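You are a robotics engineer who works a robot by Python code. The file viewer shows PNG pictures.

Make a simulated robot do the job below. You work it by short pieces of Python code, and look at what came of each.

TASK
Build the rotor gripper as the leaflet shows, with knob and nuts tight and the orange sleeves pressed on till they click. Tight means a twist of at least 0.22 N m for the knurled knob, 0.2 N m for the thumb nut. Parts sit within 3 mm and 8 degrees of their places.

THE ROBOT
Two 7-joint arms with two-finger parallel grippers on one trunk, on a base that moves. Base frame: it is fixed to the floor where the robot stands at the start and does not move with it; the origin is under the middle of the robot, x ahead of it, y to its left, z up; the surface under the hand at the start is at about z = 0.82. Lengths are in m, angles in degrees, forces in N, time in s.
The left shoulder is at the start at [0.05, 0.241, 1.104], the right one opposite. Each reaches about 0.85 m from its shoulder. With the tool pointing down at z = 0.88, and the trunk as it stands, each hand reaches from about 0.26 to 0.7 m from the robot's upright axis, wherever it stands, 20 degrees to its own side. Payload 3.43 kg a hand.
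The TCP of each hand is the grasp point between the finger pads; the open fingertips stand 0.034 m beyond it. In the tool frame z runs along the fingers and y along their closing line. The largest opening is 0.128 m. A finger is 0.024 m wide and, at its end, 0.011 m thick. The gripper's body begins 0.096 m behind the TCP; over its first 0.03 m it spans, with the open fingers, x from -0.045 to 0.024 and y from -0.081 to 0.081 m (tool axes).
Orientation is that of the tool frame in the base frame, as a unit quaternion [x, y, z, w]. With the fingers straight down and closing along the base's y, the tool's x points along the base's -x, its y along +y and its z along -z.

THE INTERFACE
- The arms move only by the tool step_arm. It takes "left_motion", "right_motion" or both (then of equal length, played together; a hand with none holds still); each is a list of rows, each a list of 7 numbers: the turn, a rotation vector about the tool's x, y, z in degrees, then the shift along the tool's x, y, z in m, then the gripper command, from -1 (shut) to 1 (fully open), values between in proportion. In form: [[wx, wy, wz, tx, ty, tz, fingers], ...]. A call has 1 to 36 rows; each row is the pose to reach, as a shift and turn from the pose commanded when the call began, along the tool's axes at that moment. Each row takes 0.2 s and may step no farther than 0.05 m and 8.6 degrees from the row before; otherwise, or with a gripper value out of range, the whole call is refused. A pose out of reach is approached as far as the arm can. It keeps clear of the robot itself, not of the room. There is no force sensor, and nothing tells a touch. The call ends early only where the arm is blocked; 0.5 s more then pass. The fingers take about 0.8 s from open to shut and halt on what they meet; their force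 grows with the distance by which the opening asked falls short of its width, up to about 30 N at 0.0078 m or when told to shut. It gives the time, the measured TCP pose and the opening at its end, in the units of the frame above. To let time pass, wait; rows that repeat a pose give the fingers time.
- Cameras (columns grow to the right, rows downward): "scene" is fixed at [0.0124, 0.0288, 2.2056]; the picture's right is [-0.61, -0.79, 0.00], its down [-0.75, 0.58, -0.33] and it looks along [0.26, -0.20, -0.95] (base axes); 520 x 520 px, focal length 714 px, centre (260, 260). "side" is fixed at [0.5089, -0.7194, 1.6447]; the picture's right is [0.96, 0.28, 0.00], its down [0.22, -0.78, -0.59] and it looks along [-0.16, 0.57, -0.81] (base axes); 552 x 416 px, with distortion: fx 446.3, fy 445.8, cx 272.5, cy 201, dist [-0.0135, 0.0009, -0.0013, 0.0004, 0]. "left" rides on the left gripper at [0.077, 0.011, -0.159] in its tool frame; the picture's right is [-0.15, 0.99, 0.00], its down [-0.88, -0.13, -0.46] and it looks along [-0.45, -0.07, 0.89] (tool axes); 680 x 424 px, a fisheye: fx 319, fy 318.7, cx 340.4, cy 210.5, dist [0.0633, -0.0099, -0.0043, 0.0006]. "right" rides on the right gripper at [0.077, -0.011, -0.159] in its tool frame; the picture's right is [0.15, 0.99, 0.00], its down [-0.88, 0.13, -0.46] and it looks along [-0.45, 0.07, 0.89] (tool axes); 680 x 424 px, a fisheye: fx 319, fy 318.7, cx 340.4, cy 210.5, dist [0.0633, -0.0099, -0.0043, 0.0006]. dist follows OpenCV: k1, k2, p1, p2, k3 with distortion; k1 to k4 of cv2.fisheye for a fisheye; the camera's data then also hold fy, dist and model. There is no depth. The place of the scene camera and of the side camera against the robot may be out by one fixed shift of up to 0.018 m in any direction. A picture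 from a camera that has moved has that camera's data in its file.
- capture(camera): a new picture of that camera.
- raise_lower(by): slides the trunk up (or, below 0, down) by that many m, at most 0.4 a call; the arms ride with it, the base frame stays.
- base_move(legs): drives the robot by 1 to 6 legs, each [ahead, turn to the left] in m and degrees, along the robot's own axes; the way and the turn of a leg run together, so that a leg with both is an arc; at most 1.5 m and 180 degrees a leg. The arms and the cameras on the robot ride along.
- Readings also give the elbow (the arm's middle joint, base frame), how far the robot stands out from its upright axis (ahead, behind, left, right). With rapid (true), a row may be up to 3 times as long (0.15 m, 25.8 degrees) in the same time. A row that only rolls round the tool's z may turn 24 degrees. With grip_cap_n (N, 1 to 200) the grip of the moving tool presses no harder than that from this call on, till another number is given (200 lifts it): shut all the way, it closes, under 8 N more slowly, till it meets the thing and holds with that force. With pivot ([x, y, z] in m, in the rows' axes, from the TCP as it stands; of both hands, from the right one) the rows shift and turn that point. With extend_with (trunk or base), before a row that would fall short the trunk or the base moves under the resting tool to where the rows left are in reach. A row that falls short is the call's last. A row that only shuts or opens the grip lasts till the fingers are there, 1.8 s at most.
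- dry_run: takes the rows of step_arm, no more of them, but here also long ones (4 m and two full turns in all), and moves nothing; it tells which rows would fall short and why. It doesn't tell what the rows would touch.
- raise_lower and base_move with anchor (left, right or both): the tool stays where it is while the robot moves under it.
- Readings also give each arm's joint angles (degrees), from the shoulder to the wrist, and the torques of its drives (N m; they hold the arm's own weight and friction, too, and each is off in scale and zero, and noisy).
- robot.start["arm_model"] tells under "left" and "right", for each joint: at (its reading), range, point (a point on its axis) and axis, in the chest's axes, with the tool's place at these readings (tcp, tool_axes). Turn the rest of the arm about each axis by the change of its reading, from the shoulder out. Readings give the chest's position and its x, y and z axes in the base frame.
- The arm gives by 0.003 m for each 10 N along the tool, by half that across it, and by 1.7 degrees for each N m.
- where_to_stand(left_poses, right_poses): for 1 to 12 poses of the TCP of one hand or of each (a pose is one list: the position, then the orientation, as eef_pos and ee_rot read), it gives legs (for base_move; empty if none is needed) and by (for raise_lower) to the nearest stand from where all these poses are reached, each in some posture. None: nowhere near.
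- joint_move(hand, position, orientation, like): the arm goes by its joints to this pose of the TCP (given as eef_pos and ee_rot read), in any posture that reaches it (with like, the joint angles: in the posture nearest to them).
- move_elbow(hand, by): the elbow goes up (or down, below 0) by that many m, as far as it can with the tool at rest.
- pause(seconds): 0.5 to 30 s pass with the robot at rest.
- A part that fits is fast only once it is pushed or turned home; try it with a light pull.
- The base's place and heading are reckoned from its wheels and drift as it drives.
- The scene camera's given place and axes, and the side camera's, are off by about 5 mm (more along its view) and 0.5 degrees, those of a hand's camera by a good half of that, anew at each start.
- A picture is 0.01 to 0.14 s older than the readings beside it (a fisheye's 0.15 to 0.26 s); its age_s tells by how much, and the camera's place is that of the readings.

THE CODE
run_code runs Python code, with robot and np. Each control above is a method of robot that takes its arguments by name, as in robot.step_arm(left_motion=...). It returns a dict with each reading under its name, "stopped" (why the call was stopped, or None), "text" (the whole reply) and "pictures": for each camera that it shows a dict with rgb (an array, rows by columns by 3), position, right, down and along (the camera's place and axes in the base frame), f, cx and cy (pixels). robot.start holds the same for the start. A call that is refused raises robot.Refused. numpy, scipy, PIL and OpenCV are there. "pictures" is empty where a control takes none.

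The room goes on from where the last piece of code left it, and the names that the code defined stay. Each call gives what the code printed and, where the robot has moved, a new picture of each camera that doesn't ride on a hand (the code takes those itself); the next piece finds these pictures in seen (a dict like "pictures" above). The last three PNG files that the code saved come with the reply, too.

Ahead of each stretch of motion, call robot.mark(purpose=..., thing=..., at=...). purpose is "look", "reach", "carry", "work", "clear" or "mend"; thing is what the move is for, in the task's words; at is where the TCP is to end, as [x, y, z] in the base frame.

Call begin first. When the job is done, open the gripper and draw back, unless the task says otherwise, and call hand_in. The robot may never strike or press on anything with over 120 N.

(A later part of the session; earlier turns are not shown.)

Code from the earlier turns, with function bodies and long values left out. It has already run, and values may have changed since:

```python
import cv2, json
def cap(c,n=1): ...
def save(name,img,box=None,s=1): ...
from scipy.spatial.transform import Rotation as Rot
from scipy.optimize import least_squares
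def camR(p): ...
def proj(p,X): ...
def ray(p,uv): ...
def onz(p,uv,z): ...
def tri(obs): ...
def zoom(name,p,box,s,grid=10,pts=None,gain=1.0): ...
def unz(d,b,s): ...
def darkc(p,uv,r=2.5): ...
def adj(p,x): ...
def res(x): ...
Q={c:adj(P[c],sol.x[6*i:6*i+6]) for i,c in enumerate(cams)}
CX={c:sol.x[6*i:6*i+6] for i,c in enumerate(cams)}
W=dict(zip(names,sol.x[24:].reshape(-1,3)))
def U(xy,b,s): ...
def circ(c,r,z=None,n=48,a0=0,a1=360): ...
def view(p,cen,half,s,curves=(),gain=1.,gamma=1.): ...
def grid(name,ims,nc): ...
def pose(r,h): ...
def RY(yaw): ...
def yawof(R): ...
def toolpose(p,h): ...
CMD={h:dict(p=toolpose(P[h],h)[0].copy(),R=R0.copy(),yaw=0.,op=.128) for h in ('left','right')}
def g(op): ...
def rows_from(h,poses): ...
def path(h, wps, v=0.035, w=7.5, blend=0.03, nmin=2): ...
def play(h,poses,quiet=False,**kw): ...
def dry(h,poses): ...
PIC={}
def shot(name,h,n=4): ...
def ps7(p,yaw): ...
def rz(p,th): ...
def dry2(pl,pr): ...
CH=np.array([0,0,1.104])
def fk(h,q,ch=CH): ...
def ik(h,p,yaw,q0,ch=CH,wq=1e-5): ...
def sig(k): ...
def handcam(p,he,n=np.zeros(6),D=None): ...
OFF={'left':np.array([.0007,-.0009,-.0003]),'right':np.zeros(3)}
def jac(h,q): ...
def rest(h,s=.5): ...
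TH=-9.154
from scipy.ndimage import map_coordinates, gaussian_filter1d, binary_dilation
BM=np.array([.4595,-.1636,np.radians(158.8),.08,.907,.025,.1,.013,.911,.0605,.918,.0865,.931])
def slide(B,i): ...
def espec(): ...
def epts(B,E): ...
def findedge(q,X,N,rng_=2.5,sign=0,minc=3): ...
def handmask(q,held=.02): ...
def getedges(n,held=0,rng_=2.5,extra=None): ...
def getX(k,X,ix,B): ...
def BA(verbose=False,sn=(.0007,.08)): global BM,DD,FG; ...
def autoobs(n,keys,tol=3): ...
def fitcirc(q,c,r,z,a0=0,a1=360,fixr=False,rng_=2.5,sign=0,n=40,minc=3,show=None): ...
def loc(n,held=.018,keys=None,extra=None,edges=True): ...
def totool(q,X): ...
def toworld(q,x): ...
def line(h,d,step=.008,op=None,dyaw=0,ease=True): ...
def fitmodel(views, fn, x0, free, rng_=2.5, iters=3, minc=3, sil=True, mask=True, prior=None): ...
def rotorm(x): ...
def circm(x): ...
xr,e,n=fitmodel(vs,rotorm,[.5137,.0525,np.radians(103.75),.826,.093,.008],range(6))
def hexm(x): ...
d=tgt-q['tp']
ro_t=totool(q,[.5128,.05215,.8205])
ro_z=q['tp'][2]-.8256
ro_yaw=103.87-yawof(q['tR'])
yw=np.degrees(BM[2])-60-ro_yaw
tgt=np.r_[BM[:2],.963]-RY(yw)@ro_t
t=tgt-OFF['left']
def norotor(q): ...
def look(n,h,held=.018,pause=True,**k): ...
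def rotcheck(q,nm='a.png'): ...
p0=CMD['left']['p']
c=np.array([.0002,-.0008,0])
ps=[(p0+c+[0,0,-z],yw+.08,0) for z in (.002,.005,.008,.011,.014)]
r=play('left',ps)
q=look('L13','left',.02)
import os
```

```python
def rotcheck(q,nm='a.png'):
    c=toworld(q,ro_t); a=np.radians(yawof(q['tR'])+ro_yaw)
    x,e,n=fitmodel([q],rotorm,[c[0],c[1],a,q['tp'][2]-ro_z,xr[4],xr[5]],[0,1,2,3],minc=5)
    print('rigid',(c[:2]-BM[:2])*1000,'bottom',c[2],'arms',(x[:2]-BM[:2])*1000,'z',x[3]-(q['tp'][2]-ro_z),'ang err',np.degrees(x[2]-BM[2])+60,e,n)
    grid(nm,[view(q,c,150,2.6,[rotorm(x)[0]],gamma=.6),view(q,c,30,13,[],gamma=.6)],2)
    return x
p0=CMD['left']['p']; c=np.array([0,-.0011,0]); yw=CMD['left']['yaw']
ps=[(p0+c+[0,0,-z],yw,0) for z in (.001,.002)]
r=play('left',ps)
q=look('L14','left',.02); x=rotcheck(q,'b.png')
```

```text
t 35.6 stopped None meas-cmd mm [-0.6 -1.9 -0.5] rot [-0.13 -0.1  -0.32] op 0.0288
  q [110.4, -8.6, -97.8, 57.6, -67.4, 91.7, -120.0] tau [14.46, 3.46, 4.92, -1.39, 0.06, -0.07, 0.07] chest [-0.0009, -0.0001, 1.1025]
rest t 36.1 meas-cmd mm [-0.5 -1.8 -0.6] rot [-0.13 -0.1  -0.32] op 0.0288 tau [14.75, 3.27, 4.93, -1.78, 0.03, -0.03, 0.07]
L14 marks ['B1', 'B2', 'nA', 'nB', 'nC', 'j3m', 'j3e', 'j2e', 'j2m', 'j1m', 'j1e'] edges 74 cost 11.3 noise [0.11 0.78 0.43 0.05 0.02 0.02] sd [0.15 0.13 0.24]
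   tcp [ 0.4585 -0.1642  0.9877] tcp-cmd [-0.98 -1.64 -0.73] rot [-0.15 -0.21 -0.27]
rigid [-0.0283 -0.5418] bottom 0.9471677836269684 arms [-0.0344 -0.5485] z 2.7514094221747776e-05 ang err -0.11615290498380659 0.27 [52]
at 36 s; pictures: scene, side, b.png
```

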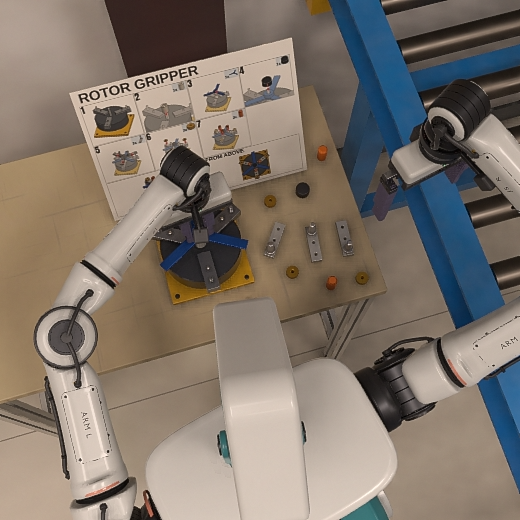

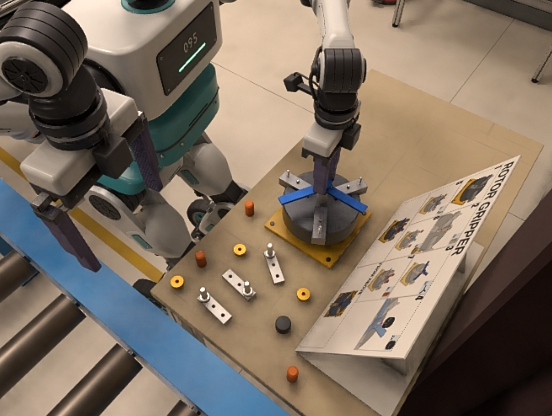

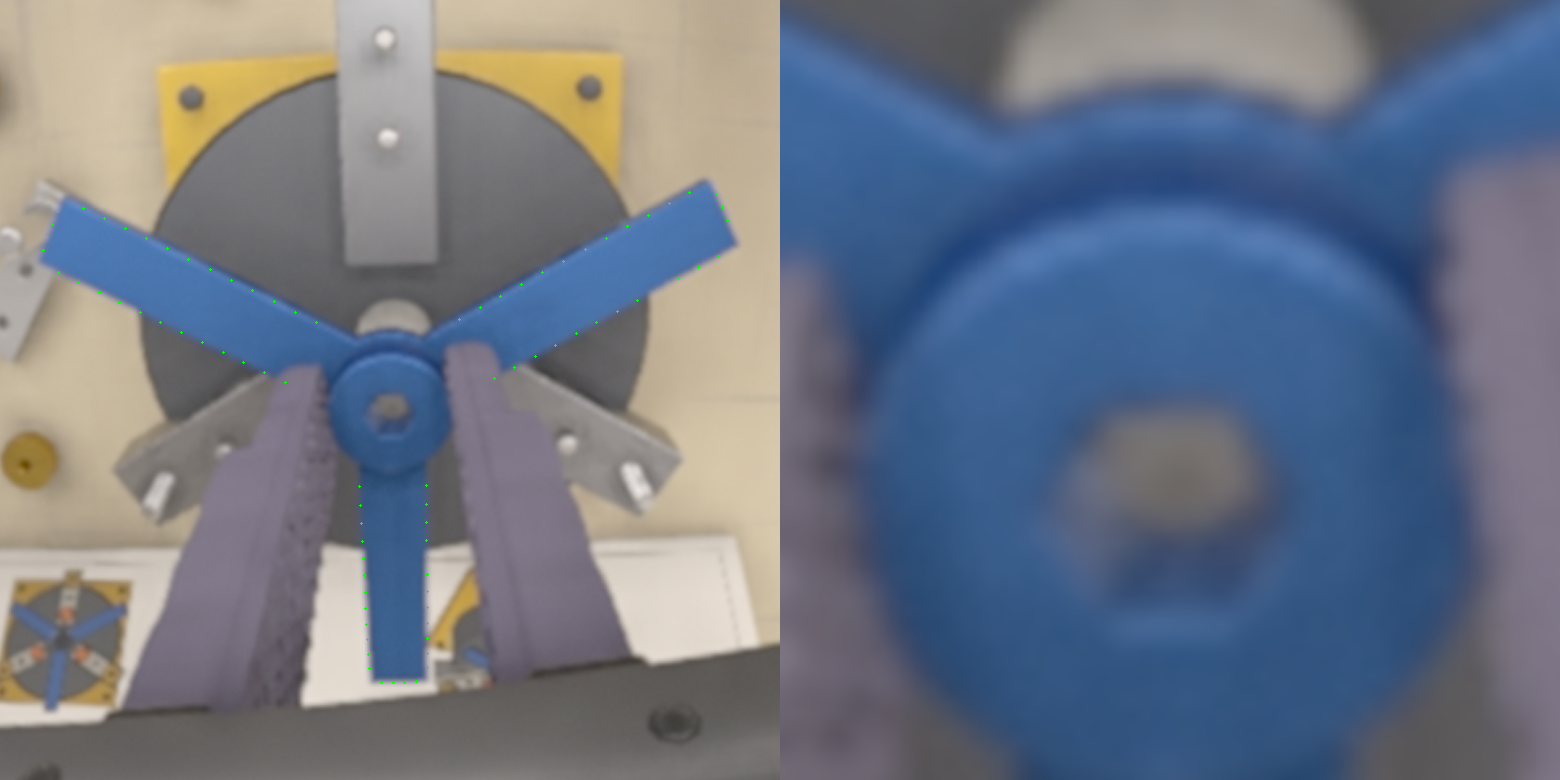

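```python
p0=CMD['left']['p']; c=np.array([0,.0003,0])
ps=[(p0+c+[0,0,-z],yw,0) for z in (.0015,.003,.0045,.006)]
r=play('left',ps)
q=look('L15','left',.02); x=rotcheck(q,'b.png')
```

```text
t 37.1 stopped None meas-cmd mm [-0.5 -1.4 -1.7] rot [-0.13 -0.1  -0.32] op 0.0288
  q [109.8, -8.3, -98.1, 58.3, -67.7, 91.1, -119.7] tau [14.43, 3.01, 4.91, -1.75, 0.01, -0.08, 0.07] chest [-0.0008, -0.0002, 1.1025]
rest t 37.6 meas-cmd mm [-0.6 -1.4 -1.7] rot [-0.13 -0.1  -0.32] op 0.0288 tau [14.23, 2.9, 4.87, -1.74, -0.08, -0.14, 0.05]
L15 marks ['B1', 'B2', 'nA', 'nB', 'nC', 'j3m', 'j3e', 'j2e', 'j2m', 'j1m', 'j1e'] edges 72 cost 7.5 noise [ 0.81 -0.45  0.12  0.01 -0.03 -0.  ] sd [0.15 0.12 0.22]
   tcp [ 0.4585 -0.1637  0.9817] tcp-cmd [-0.96 -1.44 -0.78] rot [-0.09 -0.11 -0.24]
rigid [-0.0872 -0.0055] bottom 0.9411176134261324 arms [-0.136   0.0115] z 0.00019210019196713723 ang err -0.10281970508253124 0.26 [52]
at 38 s; pictures: scene, side, b.png
```

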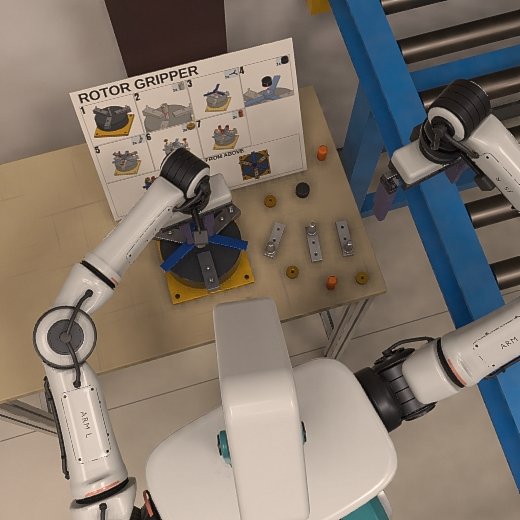

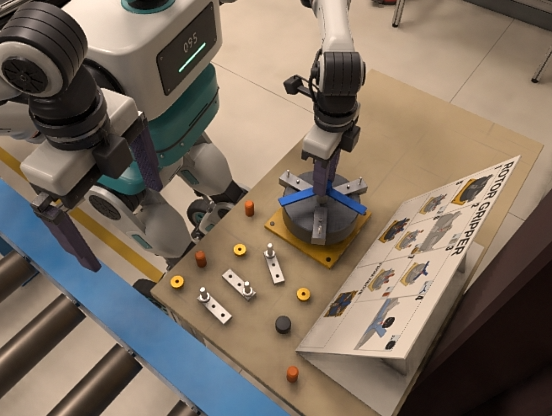

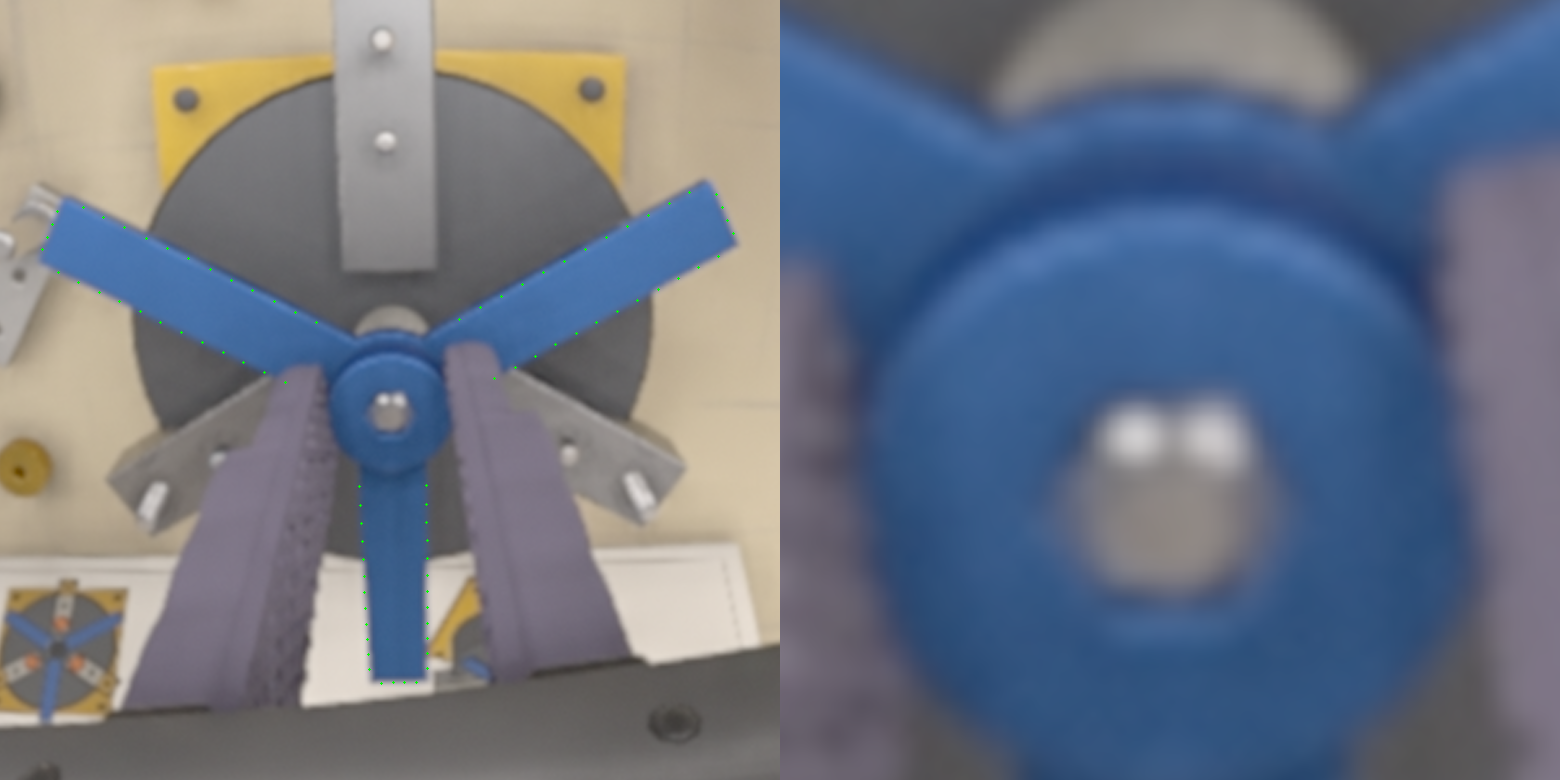

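```python
p0=CMD['left']['p']
ps=[(p0+[0,0,-z],yw,0) for z in (.003,.006,.009,.0115)]
r=play('left',ps)
q=look('L16','left',.02); x=rotcheck(q,'b.png')
```

```text
t 38.7 stopped None meas-cmd mm [-0.7 -1.5  2.5] rot [-0.14 -0.21 -0.32] op 0.0288
  q [109.1, -8.1, -98.5, 59.0, -68.3, 90.2, -119.3] tau [10.38, 1.81, 2.97, -0.75, -0.09, -0.4, 0.07] chest [-0.0014, 0.0001, 1.1026]
rest t 39.2 meas-cmd mm [-0.7 -1.5  2.5] rot [-0.16 -0.33 -0.32] op 0.0288 tau [11.14, 2.08, 3.17, -0.79, 0.03, -0.28, 0.07]
L16 marks ['B1', 'B2', 'nA', 'nB', 'nC', 'j3m', 'j3e', 'j2e', 'j2m', 'j1m', 'j1e'] edges 77 cost 13.3 noise [ 0.22 -0.42  0.54 -0.01 -0.01  0.02] sd [0.14 0.11 0.21]
   tcp [ 0.4584 -0.1637  0.9741] tcp-cmd [-1.1  -1.47  3.12] rot [-0.16 -0.29 -0.24]
rigid [-0.0949 -0.0901] bottom 0.9335244418165902 arms [-0.1383 -0.081 ] z 0.00020040834393653117 ang err -0.16219017656919732 0.28 [52]
at 39 s; pictures: scene, side, b.png
```

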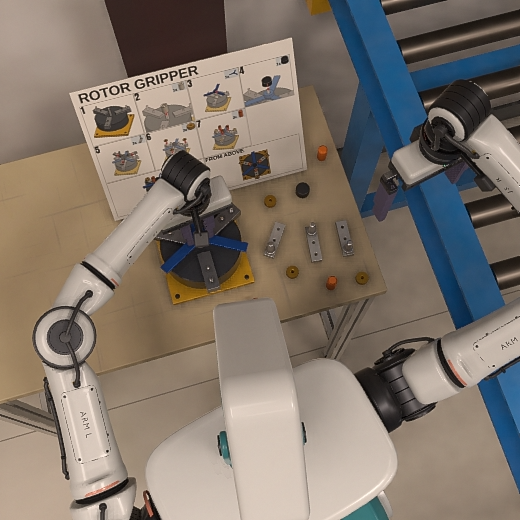

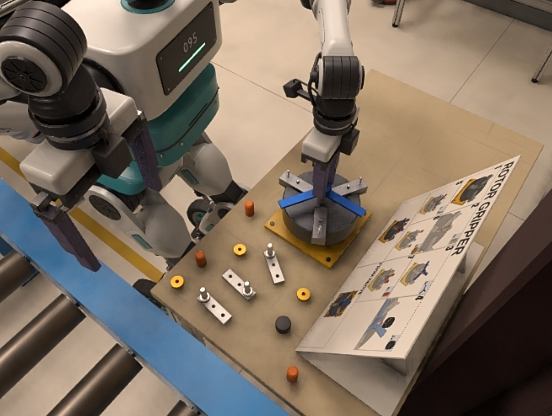

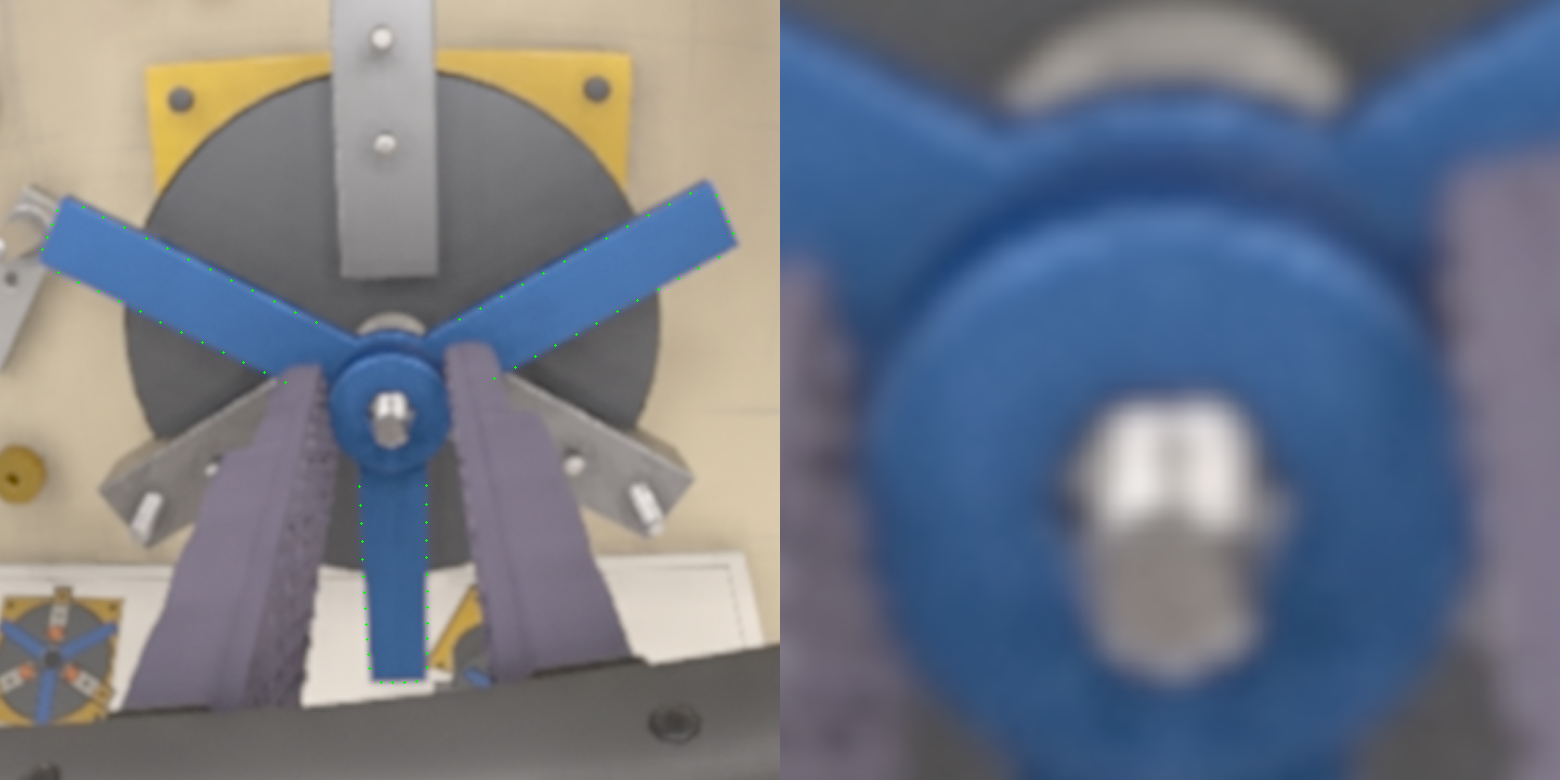

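```python
p0=CMD['left']['p']; park=np.array([.46,.14,1.03])
robot.mark(purpose='clear',thing='blue rotor',at=park.tolist())
r=play('left',[(p0+[0,0,.0035],yw,0.),(p0+[0,0,.004],yw,.05),(p0+[0,0,.004],yw,.05),(p0+[0,0,.004],yw,.05)])
ps=[(CMD['left']['p']+[0,0,.006],yw,.05)]
c0=dict(CMD['left']); CMD['left']=dict(c0,p=ps[0][0]); ps+=path('left',[(p0+[0,0,.055],yw,.05),(park,yw,.05)],v=.035,blend=.04); CMD['left']=c0
r=play('left',ps)
q=look('L17','left',0)
x,e,n=fitmodel([q,adj(cap('side',3),CX['side']),adj(cap('scene',3),CX['scene'])],rotorm,[BM[0],BM[1],BM[2]-np.pi/3,.9386,xr[4],xr[5]],[0,1,2,3],minc=5); print(x,np.degrees(x[2]),e,n)
save('a.png',q['rgb'],s=2)
print(r['text'])
```

```text
t 40.5 stopped None meas-cmd mm [-0.4 -1.7 -1.5] rot [ 0.13  0.1  -0.21] op 0.0498
  q [109.0, -8.5, -98.5, 58.3, -68.1, 90.8, -119.6] tau [14.82, 2.5, 4.64, -1.74, 0.05, 0.01, 0.04] chest [-0.0009, -0.0001, 1.1025]
t 43.5 stopped None meas-cmd mm [ 0.4 -1.  -1. ] rot [-0.11  0.01 -0.32] op 0.0498
  q [118.6, 45.2, -97.4, 101.8, -67.6, 98.6, -128.2] tau [11.7, -2.33, 5.33, -1.76, 0.04, 0.09, 0.05] chest [-0.0009, 0.0, 1.103]
rest t 44.0 meas-cmd mm [ 0.4 -1.5 -1. ] rot [ 0.13  0.1  -0.32] op 0.0498 tau [12.13, -2.38, 5.7, -1.49, 0.01, 0.01, 0.02]
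L17 marks ['B2', 'B3', 'nB', 'j2e', 'j2m', 'j1e'] edges 63 cost 14.0 noise [-0.1   0.9   0.7   0.04 -0.04 -0.04] sd [0.42 0.55 0.6 ]
   tcp [0.4596 0.1391 1.0289] tcp-cmd [-0.41 -0.93 -1.11] rot [ 0.13  0.09 -0.22]
[ 0.4591 -0.164   1.7231  0.9375  0.0937  0.0089] 98.72604325336202 0.29 [45, 51, 52]
t: 43.5
left_eef_pos: [0.4604, 0.139, 1.029]
left_ee_rot: [0.125, 0.992, -0.001, 0.0]
left_opening: 0.0498
left_joint angles: [118.6, 45.2, -97.4, 101.8, -67.6, 98.6, -128.2]
left_joint torques: [11.7, -2.33, 5.33, -1.76, 0.04, 0.09, 0.05]
left_elbow: [0.3214, 0.4031, 1.2107]
right_eef_pos: [0.2314, -0.4527, 1.1731]
right_ee_rot: [0.08, 0.997, 0.0, 0.0]
right_opening: 0.128
right_joint angles: [10.3, 126.0, 19.8, 98.2, -47.3, 110.5, -160.5]
right_joint torques: [4.84, 6.13, 3.05, -3.86, 0.04, 0.11, 0.04]
right_elbow: [-0.0427, -0.4857, 1.2912]
left joints allow a turn about the tool's z of: [40.0, -320.0]
trunk travel left (down, up): [-0.275, 0.126]
robot x, y, heading: [-0.0009, 0.0013, -9.1]
stands out: [0.479, 0.28, 0.512, 0.559]
chest position: [-0.0009, 0.0, 1.103]
chest axes: [[0.9872, -0.1594, 0.0], [0.1594, 0.9872, -0.0001], [0.0, 0.0001, 1.0]]
at 44 s; pictures: scene, side, a.png
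```

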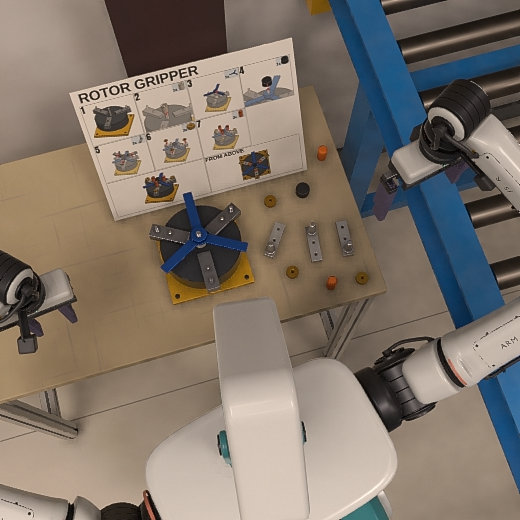

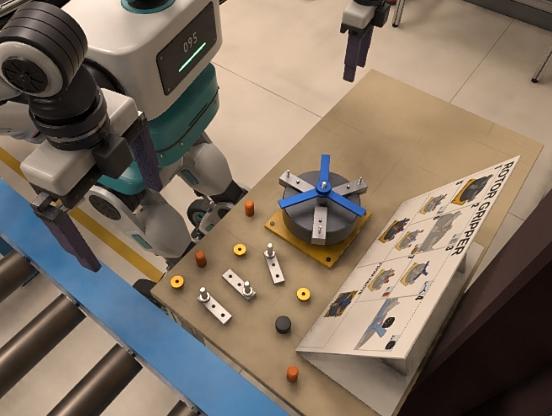

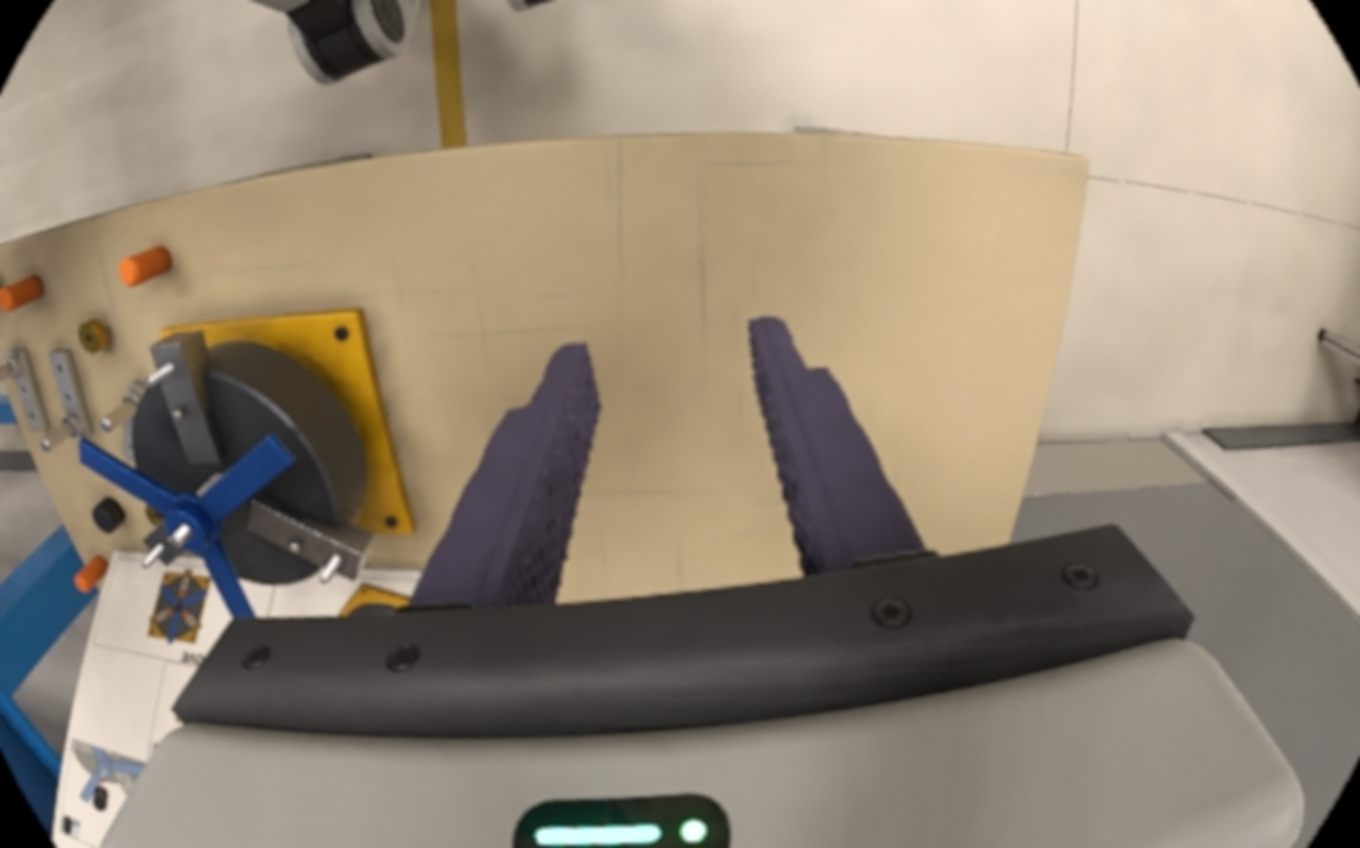

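```python
TH=-9.165
def fkw(h,q):
    x,R,pts,ax=fk(h,q); Rz=Rot.from_euler('z',TH,degrees=True).as_matrix(); return Rz@x,Rz@R,pts@Rz.T,ax@Rz.T
def ikw(h,p,yaw,q0,**k): return ik(h,rz(p,-TH),yaw-TH,np.array(q0,float),**k)
# leaflet as points
lB0,lB1,lT0,lT1=W['lBR'],W['lBL'],W['lTR'],W['lTL']
LP_=np.array([(lB0+(lB1-lB0)*a)*(1-b)+(lT0+(lT1-lT0)*a)*b for a in np.linspace(0,1,85) for b in np.linspace(0,1,61)])+[0,.002,-.002]
def boxd(x,lo,hi): return np.linalg.norm(np.maximum(np.maximum(np.array(lo)-x,x-np.array(hi)),0),axis=1).min()
def handclear(p,R,op,pts=None):
    x=((LP_ if pts is None else pts)-p)@R; o=op/2
    B=[([-.012,o,.0],[.012,o+.013,.034]),([-.012,-o-.013,0],[.012,-o,.034]),([-.012,o,-.096],[.012,o+.028,0]),([-.012,-o-.028,-.096],[.012,-o,0]),
       ([-.024,-.081,-.15],[.024,.081,-.096]),([-.06,-.035,-.18],[0,.035,-.096]),([.03,-.04,-.2],[.105,.02,-.14]),([-.05,-.05,-.29],[.05,.05,-.15])]
    return np.round([boxd(x,*b)*1000 for b in B])
qa=np.array(r['right_joint angles'])
for tp_ in ([.43,-.41,.99],[.40,-.40,1.02]):
  for q0 in ([95,50,-80,94,-85,100,-135],[110,50,-100,94,-70,90,-135]):
    qb,e=ikw('right',np.array(tp_),-21,q0); print(np.round(qb,1),e)
    for s in np.linspace(0,1,9):
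        x,R,pts,_=fkw('right',qa+(qb-qa)*s); print('  ',np.round(x,3),'z-axis',np.round(R[:,2],2),'elbow',np.round(pts[3],2),handclear(x,R,.128).min())
# conveyor beam height
for z in (.8,.9,1.0):
    print(z,onz(Q['right0'],(262,70),z),onz(Q['right0'],(200,165),z),onz(Q['R1'],(310,85),z),onz(Q['R1'],(258,240),z),onz(Q['side0'],(60,224),z),onz(Q['side0'],(280,410),z))
```

```text
[  98.7   54.6  -80.2   88.1  -85.3  107.  -133.6] 2.9922517695879623e-07
   [ 0.231 -0.452  1.174] z-axis [ 0.  0. -1.] elbow [-0.04 -0.49  1.29] 362.0
   [ 0.22  -0.498  1.144] z-axis [ 0.07  0.11 -0.99] elbow [-0.07 -0.51  1.24] 341.0
   [ 0.222 -0.525  1.101] z-axis [ 0.11  0.21 -0.97] elbow [-0.07 -0.53  1.19] 311.0
   [ 0.24  -0.532  1.056] z-axis [ 0.12  0.29 -0.95] elbow [-0.05 -0.55  1.15] 273.0
   [ 0.272 -0.521  1.017] z-axis [ 0.1   0.35 -0.93] elbow [-0.02 -0.55  1.11] 227.0
   [ 0.313 -0.496  0.989] z-axis [ 0.06  0.35 -0.93] elbow [ 0.02 -0.56  1.09] 184.0
   [ 0.355 -0.465  0.976] z-axis [ 0.02  0.3  -0.95] elbow [ 0.07 -0.55  1.09] 153.0
   [ 0.395 -0.434  0.976] z-axis [-0.01  0.18 -0.98] elbow [ 0.12 -0.54  1.11] 129.0
   [ 0.43 -0.41  0.99] z-axis [ 0. -0. -1.] elbow [ 0.16 -0.52  1.14] 111.0
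[ 114.5   54.4 -103.    88.1  -76.1   97.6 -135.1] 2.6952931515658405e-07
   [ 0.231 -0.452  1.174] z-axis [ 0.  0. -1.] elbow [-0.04 -0.49  1.29] 362.0
   [ 0.219 -0.498  1.14 ] z-axis [ 0.08  0.13 -0.99] elbow [-0.07 -0.51  1.24] 340.0
   [ 0.224 -0.522  1.094] z-axis [ 0.14  0.26 -0.96] elbow [-0.07 -0.53  1.19] 308.0
   [ 0.248 -0.522  1.046] z-axis [ 0.15  0.37 -0.92] elbow [-0.06 -0.55  1.14] 265.0
   [ 0.285 -0.502  1.007] z-axis [ 0.12  0.43 -0.89] elbow [-0.02 -0.55  1.11] 218.0
   [ 0.328 -0.471  0.982] z-axis [ 0.07  0.43 -0.9 ] elbow [ 0.03 -0.56  1.1 ] 180.0
   [ 0.368 -0.438  0.971] z-axis [ 0.02  0.37 -0.93] elbow [ 0.08 -0.55  1.11] 153.0
   [ 0.402 -0.415  0.973] z-axis [-0.01  0.22 -0.98] elbow [ 0.12 -0.54  1.14] 129.0
   [ 0.43 -0.41  0.99] z-axis [ 0.  0. -1.] elbow [ 0.15 -0.51  1.18] 111.0
[ 101.8   57.2  -78.2   94.   -81.6  111.1 -129.2] 3.547785272896405e-07
   [ 0.231 -0.452  1.174] z-axis [ 0.  0. -1.] elbow [-0.04 -0.49  1.29] 362.0
   [ 0.216 -0.494  1.146] z-axis [ 0.06  0.1  -0.99] elbow [-0.07 -0.51  1.25] 345.0
   [ 0.215 -0.517  1.107] z-axis [ 0.1   0.2  -0.97] elbow [-0.07 -0.53  1.2 ] 321.0
   [ 0.231 -0.521  1.066] z-axis [ 0.11  0.28 -0.95] elbow [-0.06 -0.54  1.15] 287.0
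   [ 0.26  -0.509  1.032] z-axis [ 0.09  0.34 -0.94] elbow [-0.03 -0.55  1.12] 248.0
   [ 0.296 -0.485  1.01 ] z-axis [ 0.05  0.34 -0.94] elbow [ 0.01 -0.56  1.1 ] 212.0
   [ 0.334 -0.455  1.001] z-axis [ 0.01  0.29 -0.96] elbow [ 0.06 -0.55  1.1 ] 186.0
   [ 0.37  -0.424  1.005] z-axis [-0.01  0.18 -0.98] elbow [ 0.11 -0.54  1.11] 167.0
   [ 0.4  -0.4   1.02] z-axis [ 0.  0. -1.] elbow [ 0.15 -0.52  1.15] 153.0
[ 118.4   57.3 -101.    94.   -73.8  102.  -131.2] 3.459684536147326e-07
   [ 0.231 -0.452  1.174] z-axis [ 0.  0. -1.] elbow [-0.04 -0.49  1.29] 362.0
   [ 0.216 -0.495  1.143] z-axis [ 0.08  0.13 -0.99] elbow [-0.07 -0.51  1.24] 345.0
   [ 0.217 -0.515  1.1  ] z-axis [ 0.13  0.25 -0.96] elbow [-0.08 -0.53  1.19] 317.0
   [ 0.238 -0.513  1.057] z-axis [ 0.14  0.35 -0.93] elbow [-0.06 -0.54  1.15] 280.0
   [ 0.271 -0.494  1.024] z-axis [ 0.12  0.41 -0.9 ] elbow [-0.03 -0.55  1.12] 240.0
   [ 0.31  -0.463  1.004] z-axis [ 0.07  0.42 -0.91] elbow [ 0.02 -0.56  1.1 ] 208.0
   [ 0.347 -0.431  0.998] z-axis [ 0.02  0.35 -0.94] elbow [ 0.06 -0.55  1.11] 186.0
   [ 0.377 -0.407  1.003] z-axis [-0.01  0.21 -0.98] elbow [ 0.1  -0.54  1.14] 165.0
   [ 0.4  -0.4   1.02] z-axis [-0.  0. -1.] elbow [ 0.13 -0.52  1.19] 153.0
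0.8 [ 0.2567 -0.5422  0.8   ] [ 0.4356 -0.6493  0.8   ] [ 0.1957 -0.4992  0.8   ] [ 0.4889 -0.6191  0.8   ] [-0.0984 -0.3187  0.8   ] [ 0.4803 -0.5555  0.8   ]
0.9 [ 0.2503 -0.5187  0.9   ] [ 0.3954 -0.6056  0.9   ] [ 0.1877 -0.4895  0.9   ] [ 0.4257 -0.5868  0.9   ] [-0.0267 -0.3656  0.9   ] [ 0.4835 -0.5743  0.9   ]
1.0 [ 0.2438 -0.4952  1.    ] [ 0.3553 -0.562   1.    ] [ 0.1797 -0.4798  1.    ] [ 0.3625 -0.5546  1.    ] [ 0.045  -0.4124  1.    ] [ 0.4867 -0.5931  1.    ]
at 44 s; pictures: none, as the robot has not moved
```

```python
sc=adj(cap('scene',3),CX['scene']); sd=adj(cap('side',3),CX['side'])
zoom('a.png',sc,(300,0,520,520),2.4,grid=20,gain=1.4)
zoom('b.png',sd,(0,150,360,416),3.6,grid=20)
a=zoom(None,Q['R1'],(140,0,400,300),3.4,grid=20); b=zoom(None,Q['right0'],(80,0,340,300),3.4,grid=20); grid('c.png',[a,b],2)
```

```text
at 44 s; pictures: a.png, b.png, c.png
```

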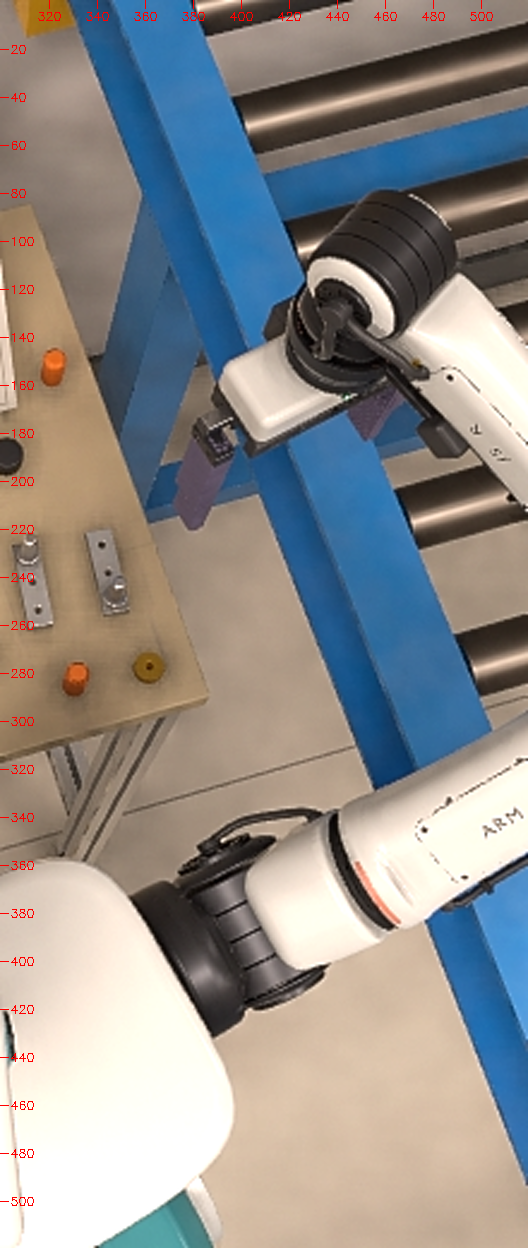

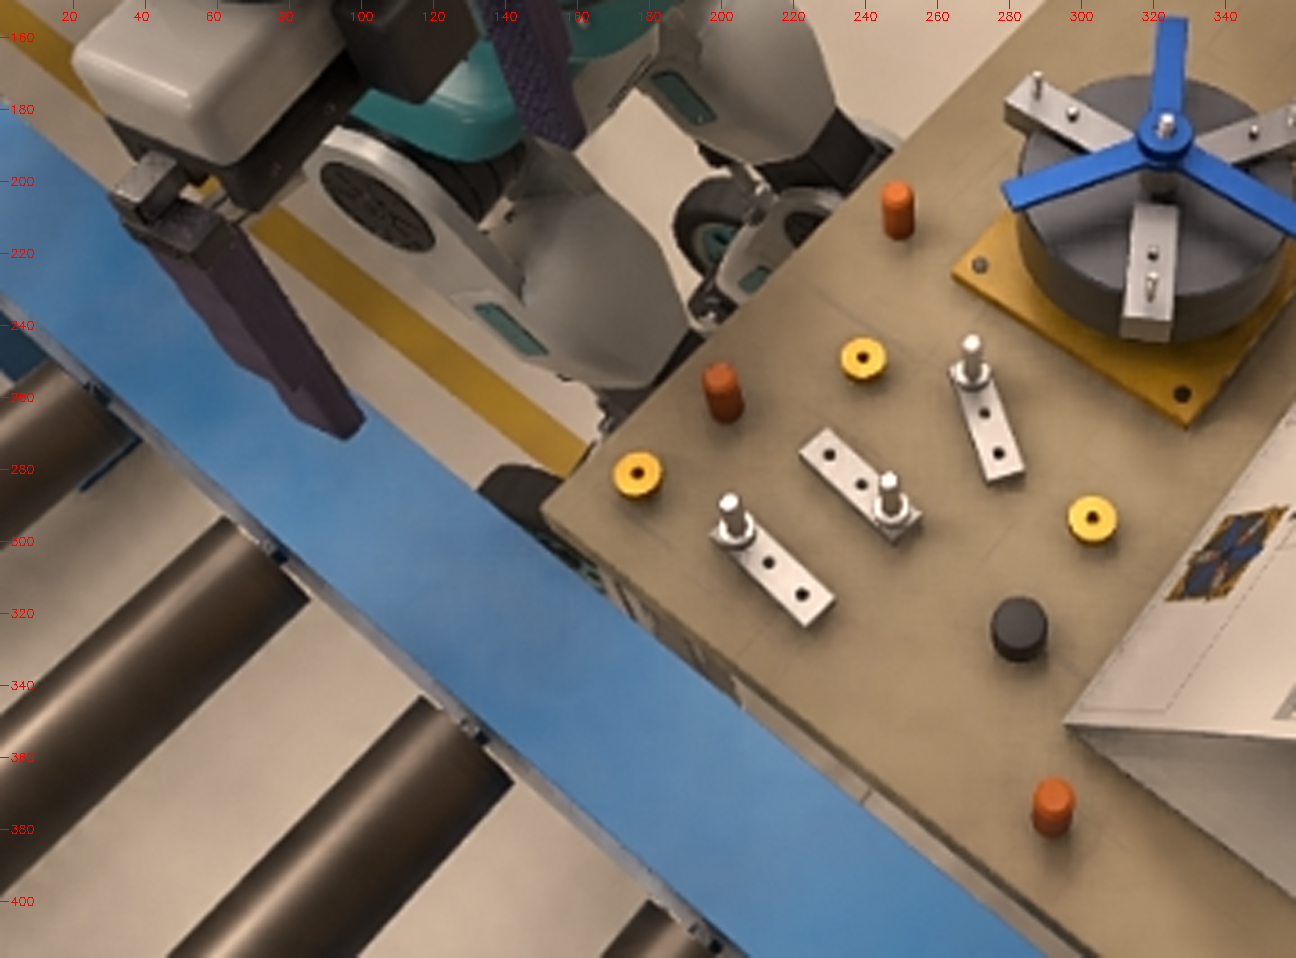

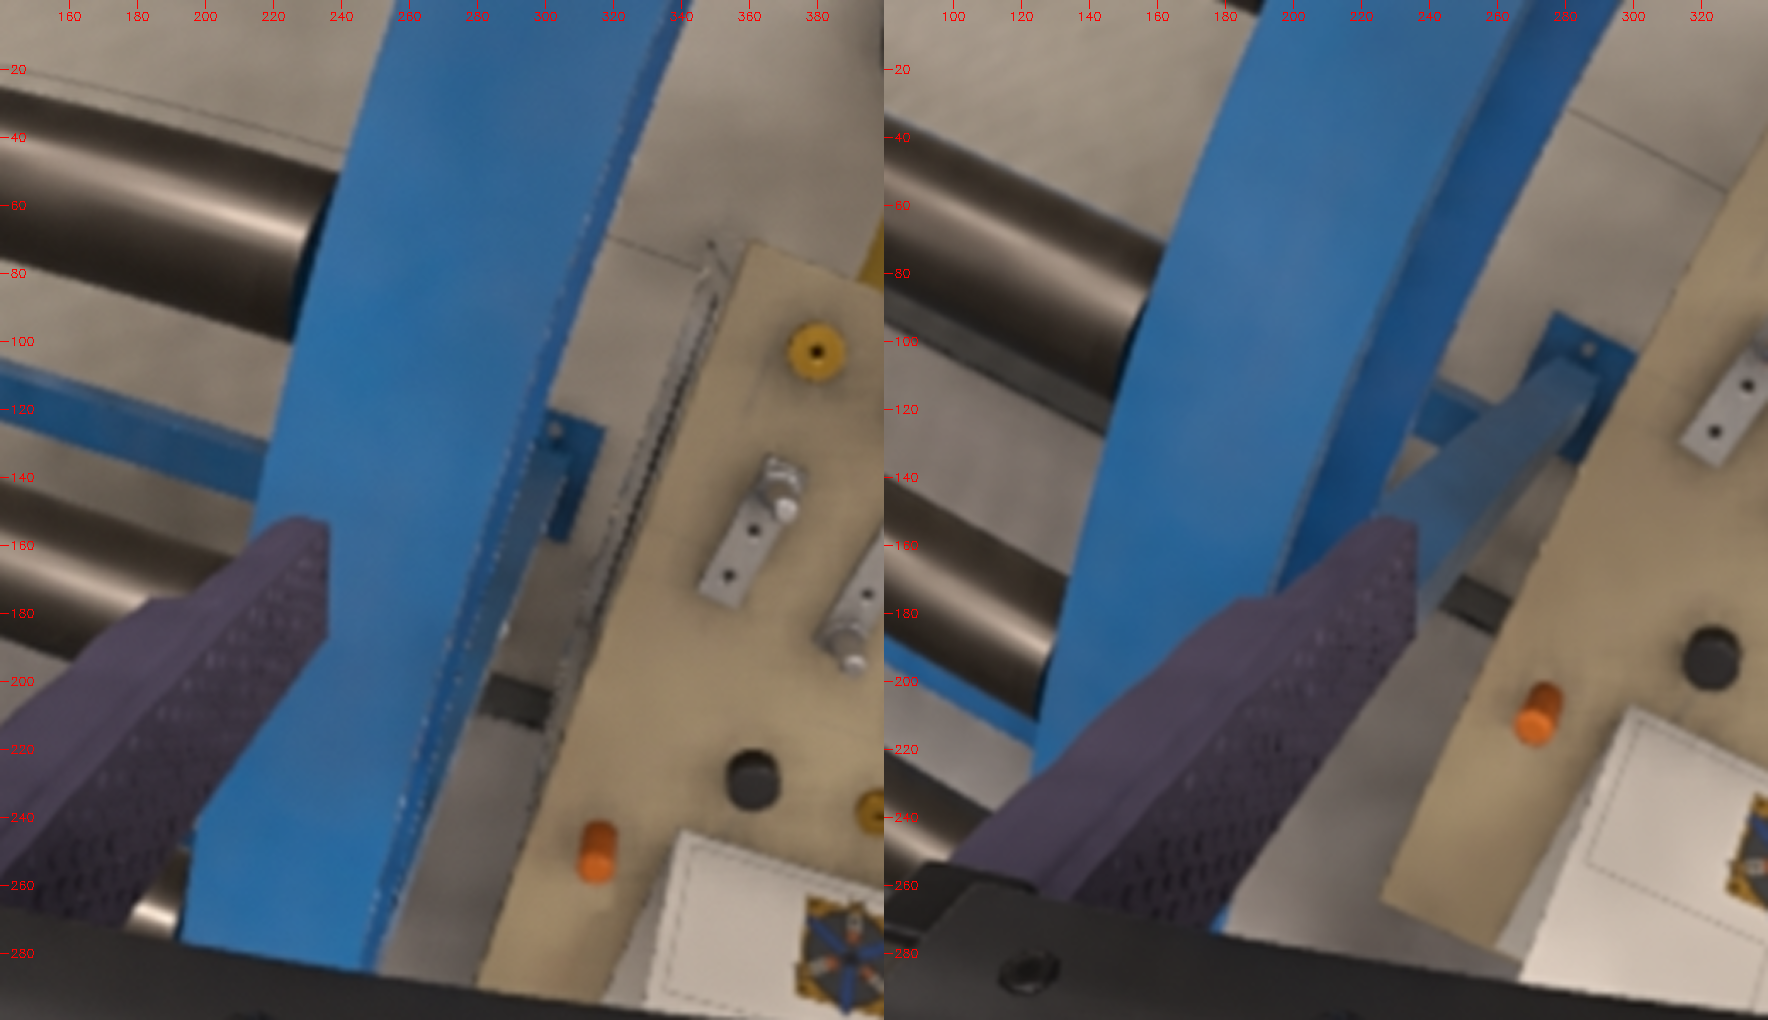

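```python
BE=[(sd,[(5,180),(140,294),(289,415)]),(Q['R1'],[(336,0),(300,105),(258,236)]),(Q['right0'],[(267,0),(238,60),(196,166)]),(sc,[(347,0),(385,100),(452,268)])]
def f(x):
    n=np.array([-np.sin(x[1]),np.cos(x[1])]); return np.concatenate([onz(q,uv,x[2])[:,:2]@n-x[0] for q,uv in BE])
s=least_squares(f,[-.4,-.39,1.]); print(s.x,np.degrees(s.x[1]),np.round(s.fun*1000,1))
bn=np.array([-np.sin(s.x[1]),np.cos(s.x[1])]); b0=s.x[0]; bz=s.x[2]
for k in ['nA','j1e','j1m','j1t','S1','S3','kn','j2m']: print(k,W[k][:2]@bn-b0)
for uv in [(0,230),(100,314),(205,412)]: print('far edge',onz(sd,uv,bz)[:2]@bn-b0)
for z in (bz-.03,bz,bz+.02):
    print(z,onz(sd,(63,294),z),onz(sd,(85,317),z),onz(sc,(466,203),z),onz(sc,(476,228),z))
```

```text
[-0.3805 -0.3759  1.0609] -21.53820435882425 [ 1.1 -1.5 -0.3 -0.5  1.5  0.8 -1.8 -1.   0.6 -0.4  1.7 -0.4]
nA 0.09954538397632157
j1e 0.10306929352822902
j1m 0.10564255872696554
j1t 0.10863553933261627
S1 0.16444372884093358
S3 0.09472925878253852
kn 0.1582791999005887
j2m 0.17084238928431345
far edge -0.06091102533140896
far edge -0.05519236448710718
far edge -0.059327581587793166
1.0309122074033252 [ 0.138  -0.5347  1.0309] [ 0.1872 -0.5573  1.0309] [ 0.1848 -0.5679  1.0309] [ 0.1385 -0.5491  1.0309]
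1.0609122074033253 [ 0.156  -0.5435  1.0609] [ 0.2028 -0.565   1.0609] [ 0.1806 -0.5525  1.0609] [ 0.1354 -0.5342  1.0609]
1.0809122074033253 [ 0.1681 -0.5494  1.0809] [ 0.2133 -0.5701  1.0809] [ 0.1777 -0.5422  1.0809] [ 0.1333 -0.5242  1.0809]
at 44 s; pictures: none, as the robot has not moved
```

```python
be=np.array([bn[1],-bn[0]])
CP_=np.array([np.r_[bn*b0+be*t,z] for t in np.arange(-.3,.9,.005) for z in np.arange(.94,1.066,.005)]+[np.r_[bn*(b0-d)+be*t,1.065] for t in np.arange(-.3,.9,.01) for d in np.arange(0,.4,.01)])
def convd(X):
    X=np.atleast_2d(X); a=np.maximum(X[:,:2]@bn-b0,0); b=np.maximum(np.maximum(X[:,2]-1.065,.94-X[:,2]),0); return np.hypot(a,b)
def armclear(pts):
    sh_,el,wr=pts[1],pts[3],pts[5]; t=np.linspace(0,1,20)[:,None]
    return np.round([1000*(convd(sh_+(el-sh_)*t).min()-.065),1000*(convd(el+(wr-el)*t).min()-.06)])
CH[2]=1.103+.11
def fkw(h,q):
    x,R,pts,ax=fk(h,q,CH); Rz=Rot.from_euler('z',TH,degrees=True).as_matrix(); return Rz@x,Rz@R,pts@Rz.T,ax@Rz.T
qb,e=ikw('right',np.array([.41,-.39,1.09]),-21,[112,50,-102,94,-75,95,-135]); print(np.round(qb,1),e)
for s_ in np.linspace(0,1,9):
    x,R,pts,_=fkw('right',qa+(qb-qa)*s_); print('  ',np.round(x,3),'elbow',np.round(pts[3],2),'leaf',handclear(x,R,.128).min(),'conv',handclear(x,R,.128,CP_).min(),armclear(pts))
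def sim(q,p0,y0,wps,op=.05):
    for p1,y1 in wps:
        p1=np.array(p1)
        for s_ in np.linspace(0,1,9)[1:]: q,e=ikw('right',p0+(p1-p0)*s_,y0+(y1-y0)*s_,q)
        x,R,pts,_=fkw('right',q); p0,y0=p1,y1
        print(p1,y1,np.round(q),round(e,4),'elbow',np.round(pts[3],2),'leaf',handclear(x,R,op).min(),'conv',handclear(x,R,op,CP_).min(),armclear(pts))
    return q
sim(qb,np.array([.41,-.39,1.09]),-21,[((.446,-.416,.858),-21),((.459,-.164,.99),0),((.315,-.42,.857),-27),((.378,-.135,.95),-21),((.2216,-.39,.857),-21),((.525,-.11,.96),0),((.485,-.4993,.87),-21),((.307,-.184,.87),-21),((.307,-.184,1.0),-21),((.25,-.33,.87),-21)]);
```

```text
[ 114.4   56.6 -102.5   95.7  -76.    96.7 -129.7] 3.479825884619329e-07
   [ 0.231 -0.452  1.283] elbow [-0.04 -0.49  1.4 ] leaf 417.0 conv 184.0 [147. 276.]
   [ 0.218 -0.495  1.248] elbow [-0.07 -0.51  1.35] leaf 394.0 conv 138.0 [137. 228.]
   [ 0.222 -0.515  1.202] elbow [-0.08 -0.53  1.3 ] leaf 362.0 conv 83.0 [122. 177.]
   [ 0.244 -0.513  1.155] elbow [-0.06 -0.55  1.26] leaf 321.0 conv 30.0 [103. 131.]
   [ 0.279 -0.491  1.117] elbow [-0.03 -0.55  1.22] leaf 279.0 conv 0.0 [89. 99.]
   [ 0.318 -0.458  1.092] elbow [ 0.02 -0.56  1.21] leaf 246.0 conv 0.0 [79. 84.]
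   [ 0.355 -0.423  1.08 ] elbow [ 0.07 -0.55  1.22] leaf 220.0 conv 23.0 [85. 91.]
   [ 0.385 -0.398  1.079] elbow [ 0.11 -0.54  1.24] leaf 196.0 conv 60.0 [102. 118.]
   [ 0.41 -0.39  1.09] elbow [ 0.14 -0.52  1.29] leaf 183.0 conv 80.0 [127. 161.]
[ 0.446 -0.416  0.858] -21 [  89.   51. -111.   83.  -88.   68. -136.] 0.0 elbow [ 0.18 -0.51  1.2 ] leaf 35.0 conv 76.0 [74. 47.]
[ 0.459 -0.164  0.99 ] 0 [ 101.   24. -103.   91.  -80.   82. -124.] 0.0 elbow [ 0.28 -0.4   1.26] leaf 153.0 conv 313.0 [150. 168.]
[ 0.315 -0.42   0.857] -27 [  93.   73. -116.  113.  -99.   68. -121.] 0.0 elbow [ 0.07 -0.55  1.21] leaf 152.0 conv 23.0 [79. 15.]
[ 0.378 -0.135  0.95 ] -21 [  97.   26. -103.  110.  -87.   78.  -86.] 0.0 elbow [ 0.27 -0.41  1.25] leaf 219.0 conv 313.0 [140. 145.]
[ 0.2216 -0.39    0.857 ] -21 [  92.   87. -121.  133. -110.   70. -119.] 0.0 elbow [-0.   -0.56  1.2 ] leaf 242.0 conv 18.0 [74.  8.]
[ 0.525 -0.11   0.96 ] 0 [  94.    8. -101.   66.  -82.   83. -132.] 0.0 elbow [ 0.31 -0.32  1.23] leaf 101.0 conv 387.0 [150. 199.]
[ 0.485  -0.4993  0.87  ] -21 [  86.   47. -105.   60.  -83.   73. -156.] 0.0 elbow [ 0.2  -0.49  1.19] leaf 0.0 conv 13.0 [62. 32.]
[ 0.307 -0.184  0.87 ] -21 [  86.   39. -108.  124. -105.   75.  -80.] 0.0 elbow [ 0.23 -0.46  1.19] leaf 244.0 conv 241.0 [64. 69.]
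[ 0.307 -0.184  1.   ] -21 [100.  41. -96. 128. -83.  86. -82.] 0.0 elbow [ 0.22 -0.47  1.26] leaf 286.0 conv 243.0 [123. 132.]
[ 0.25 -0.33  0.87] -21 [  87.   73. -112.  134. -109.   73. -105.] 0.0 elbow [ 0.07 -0.55  1.2 ] leaf 244.0 conv 84.0 [70. 33.]
at 44 s; pictures: none, as the robot has not moved
```

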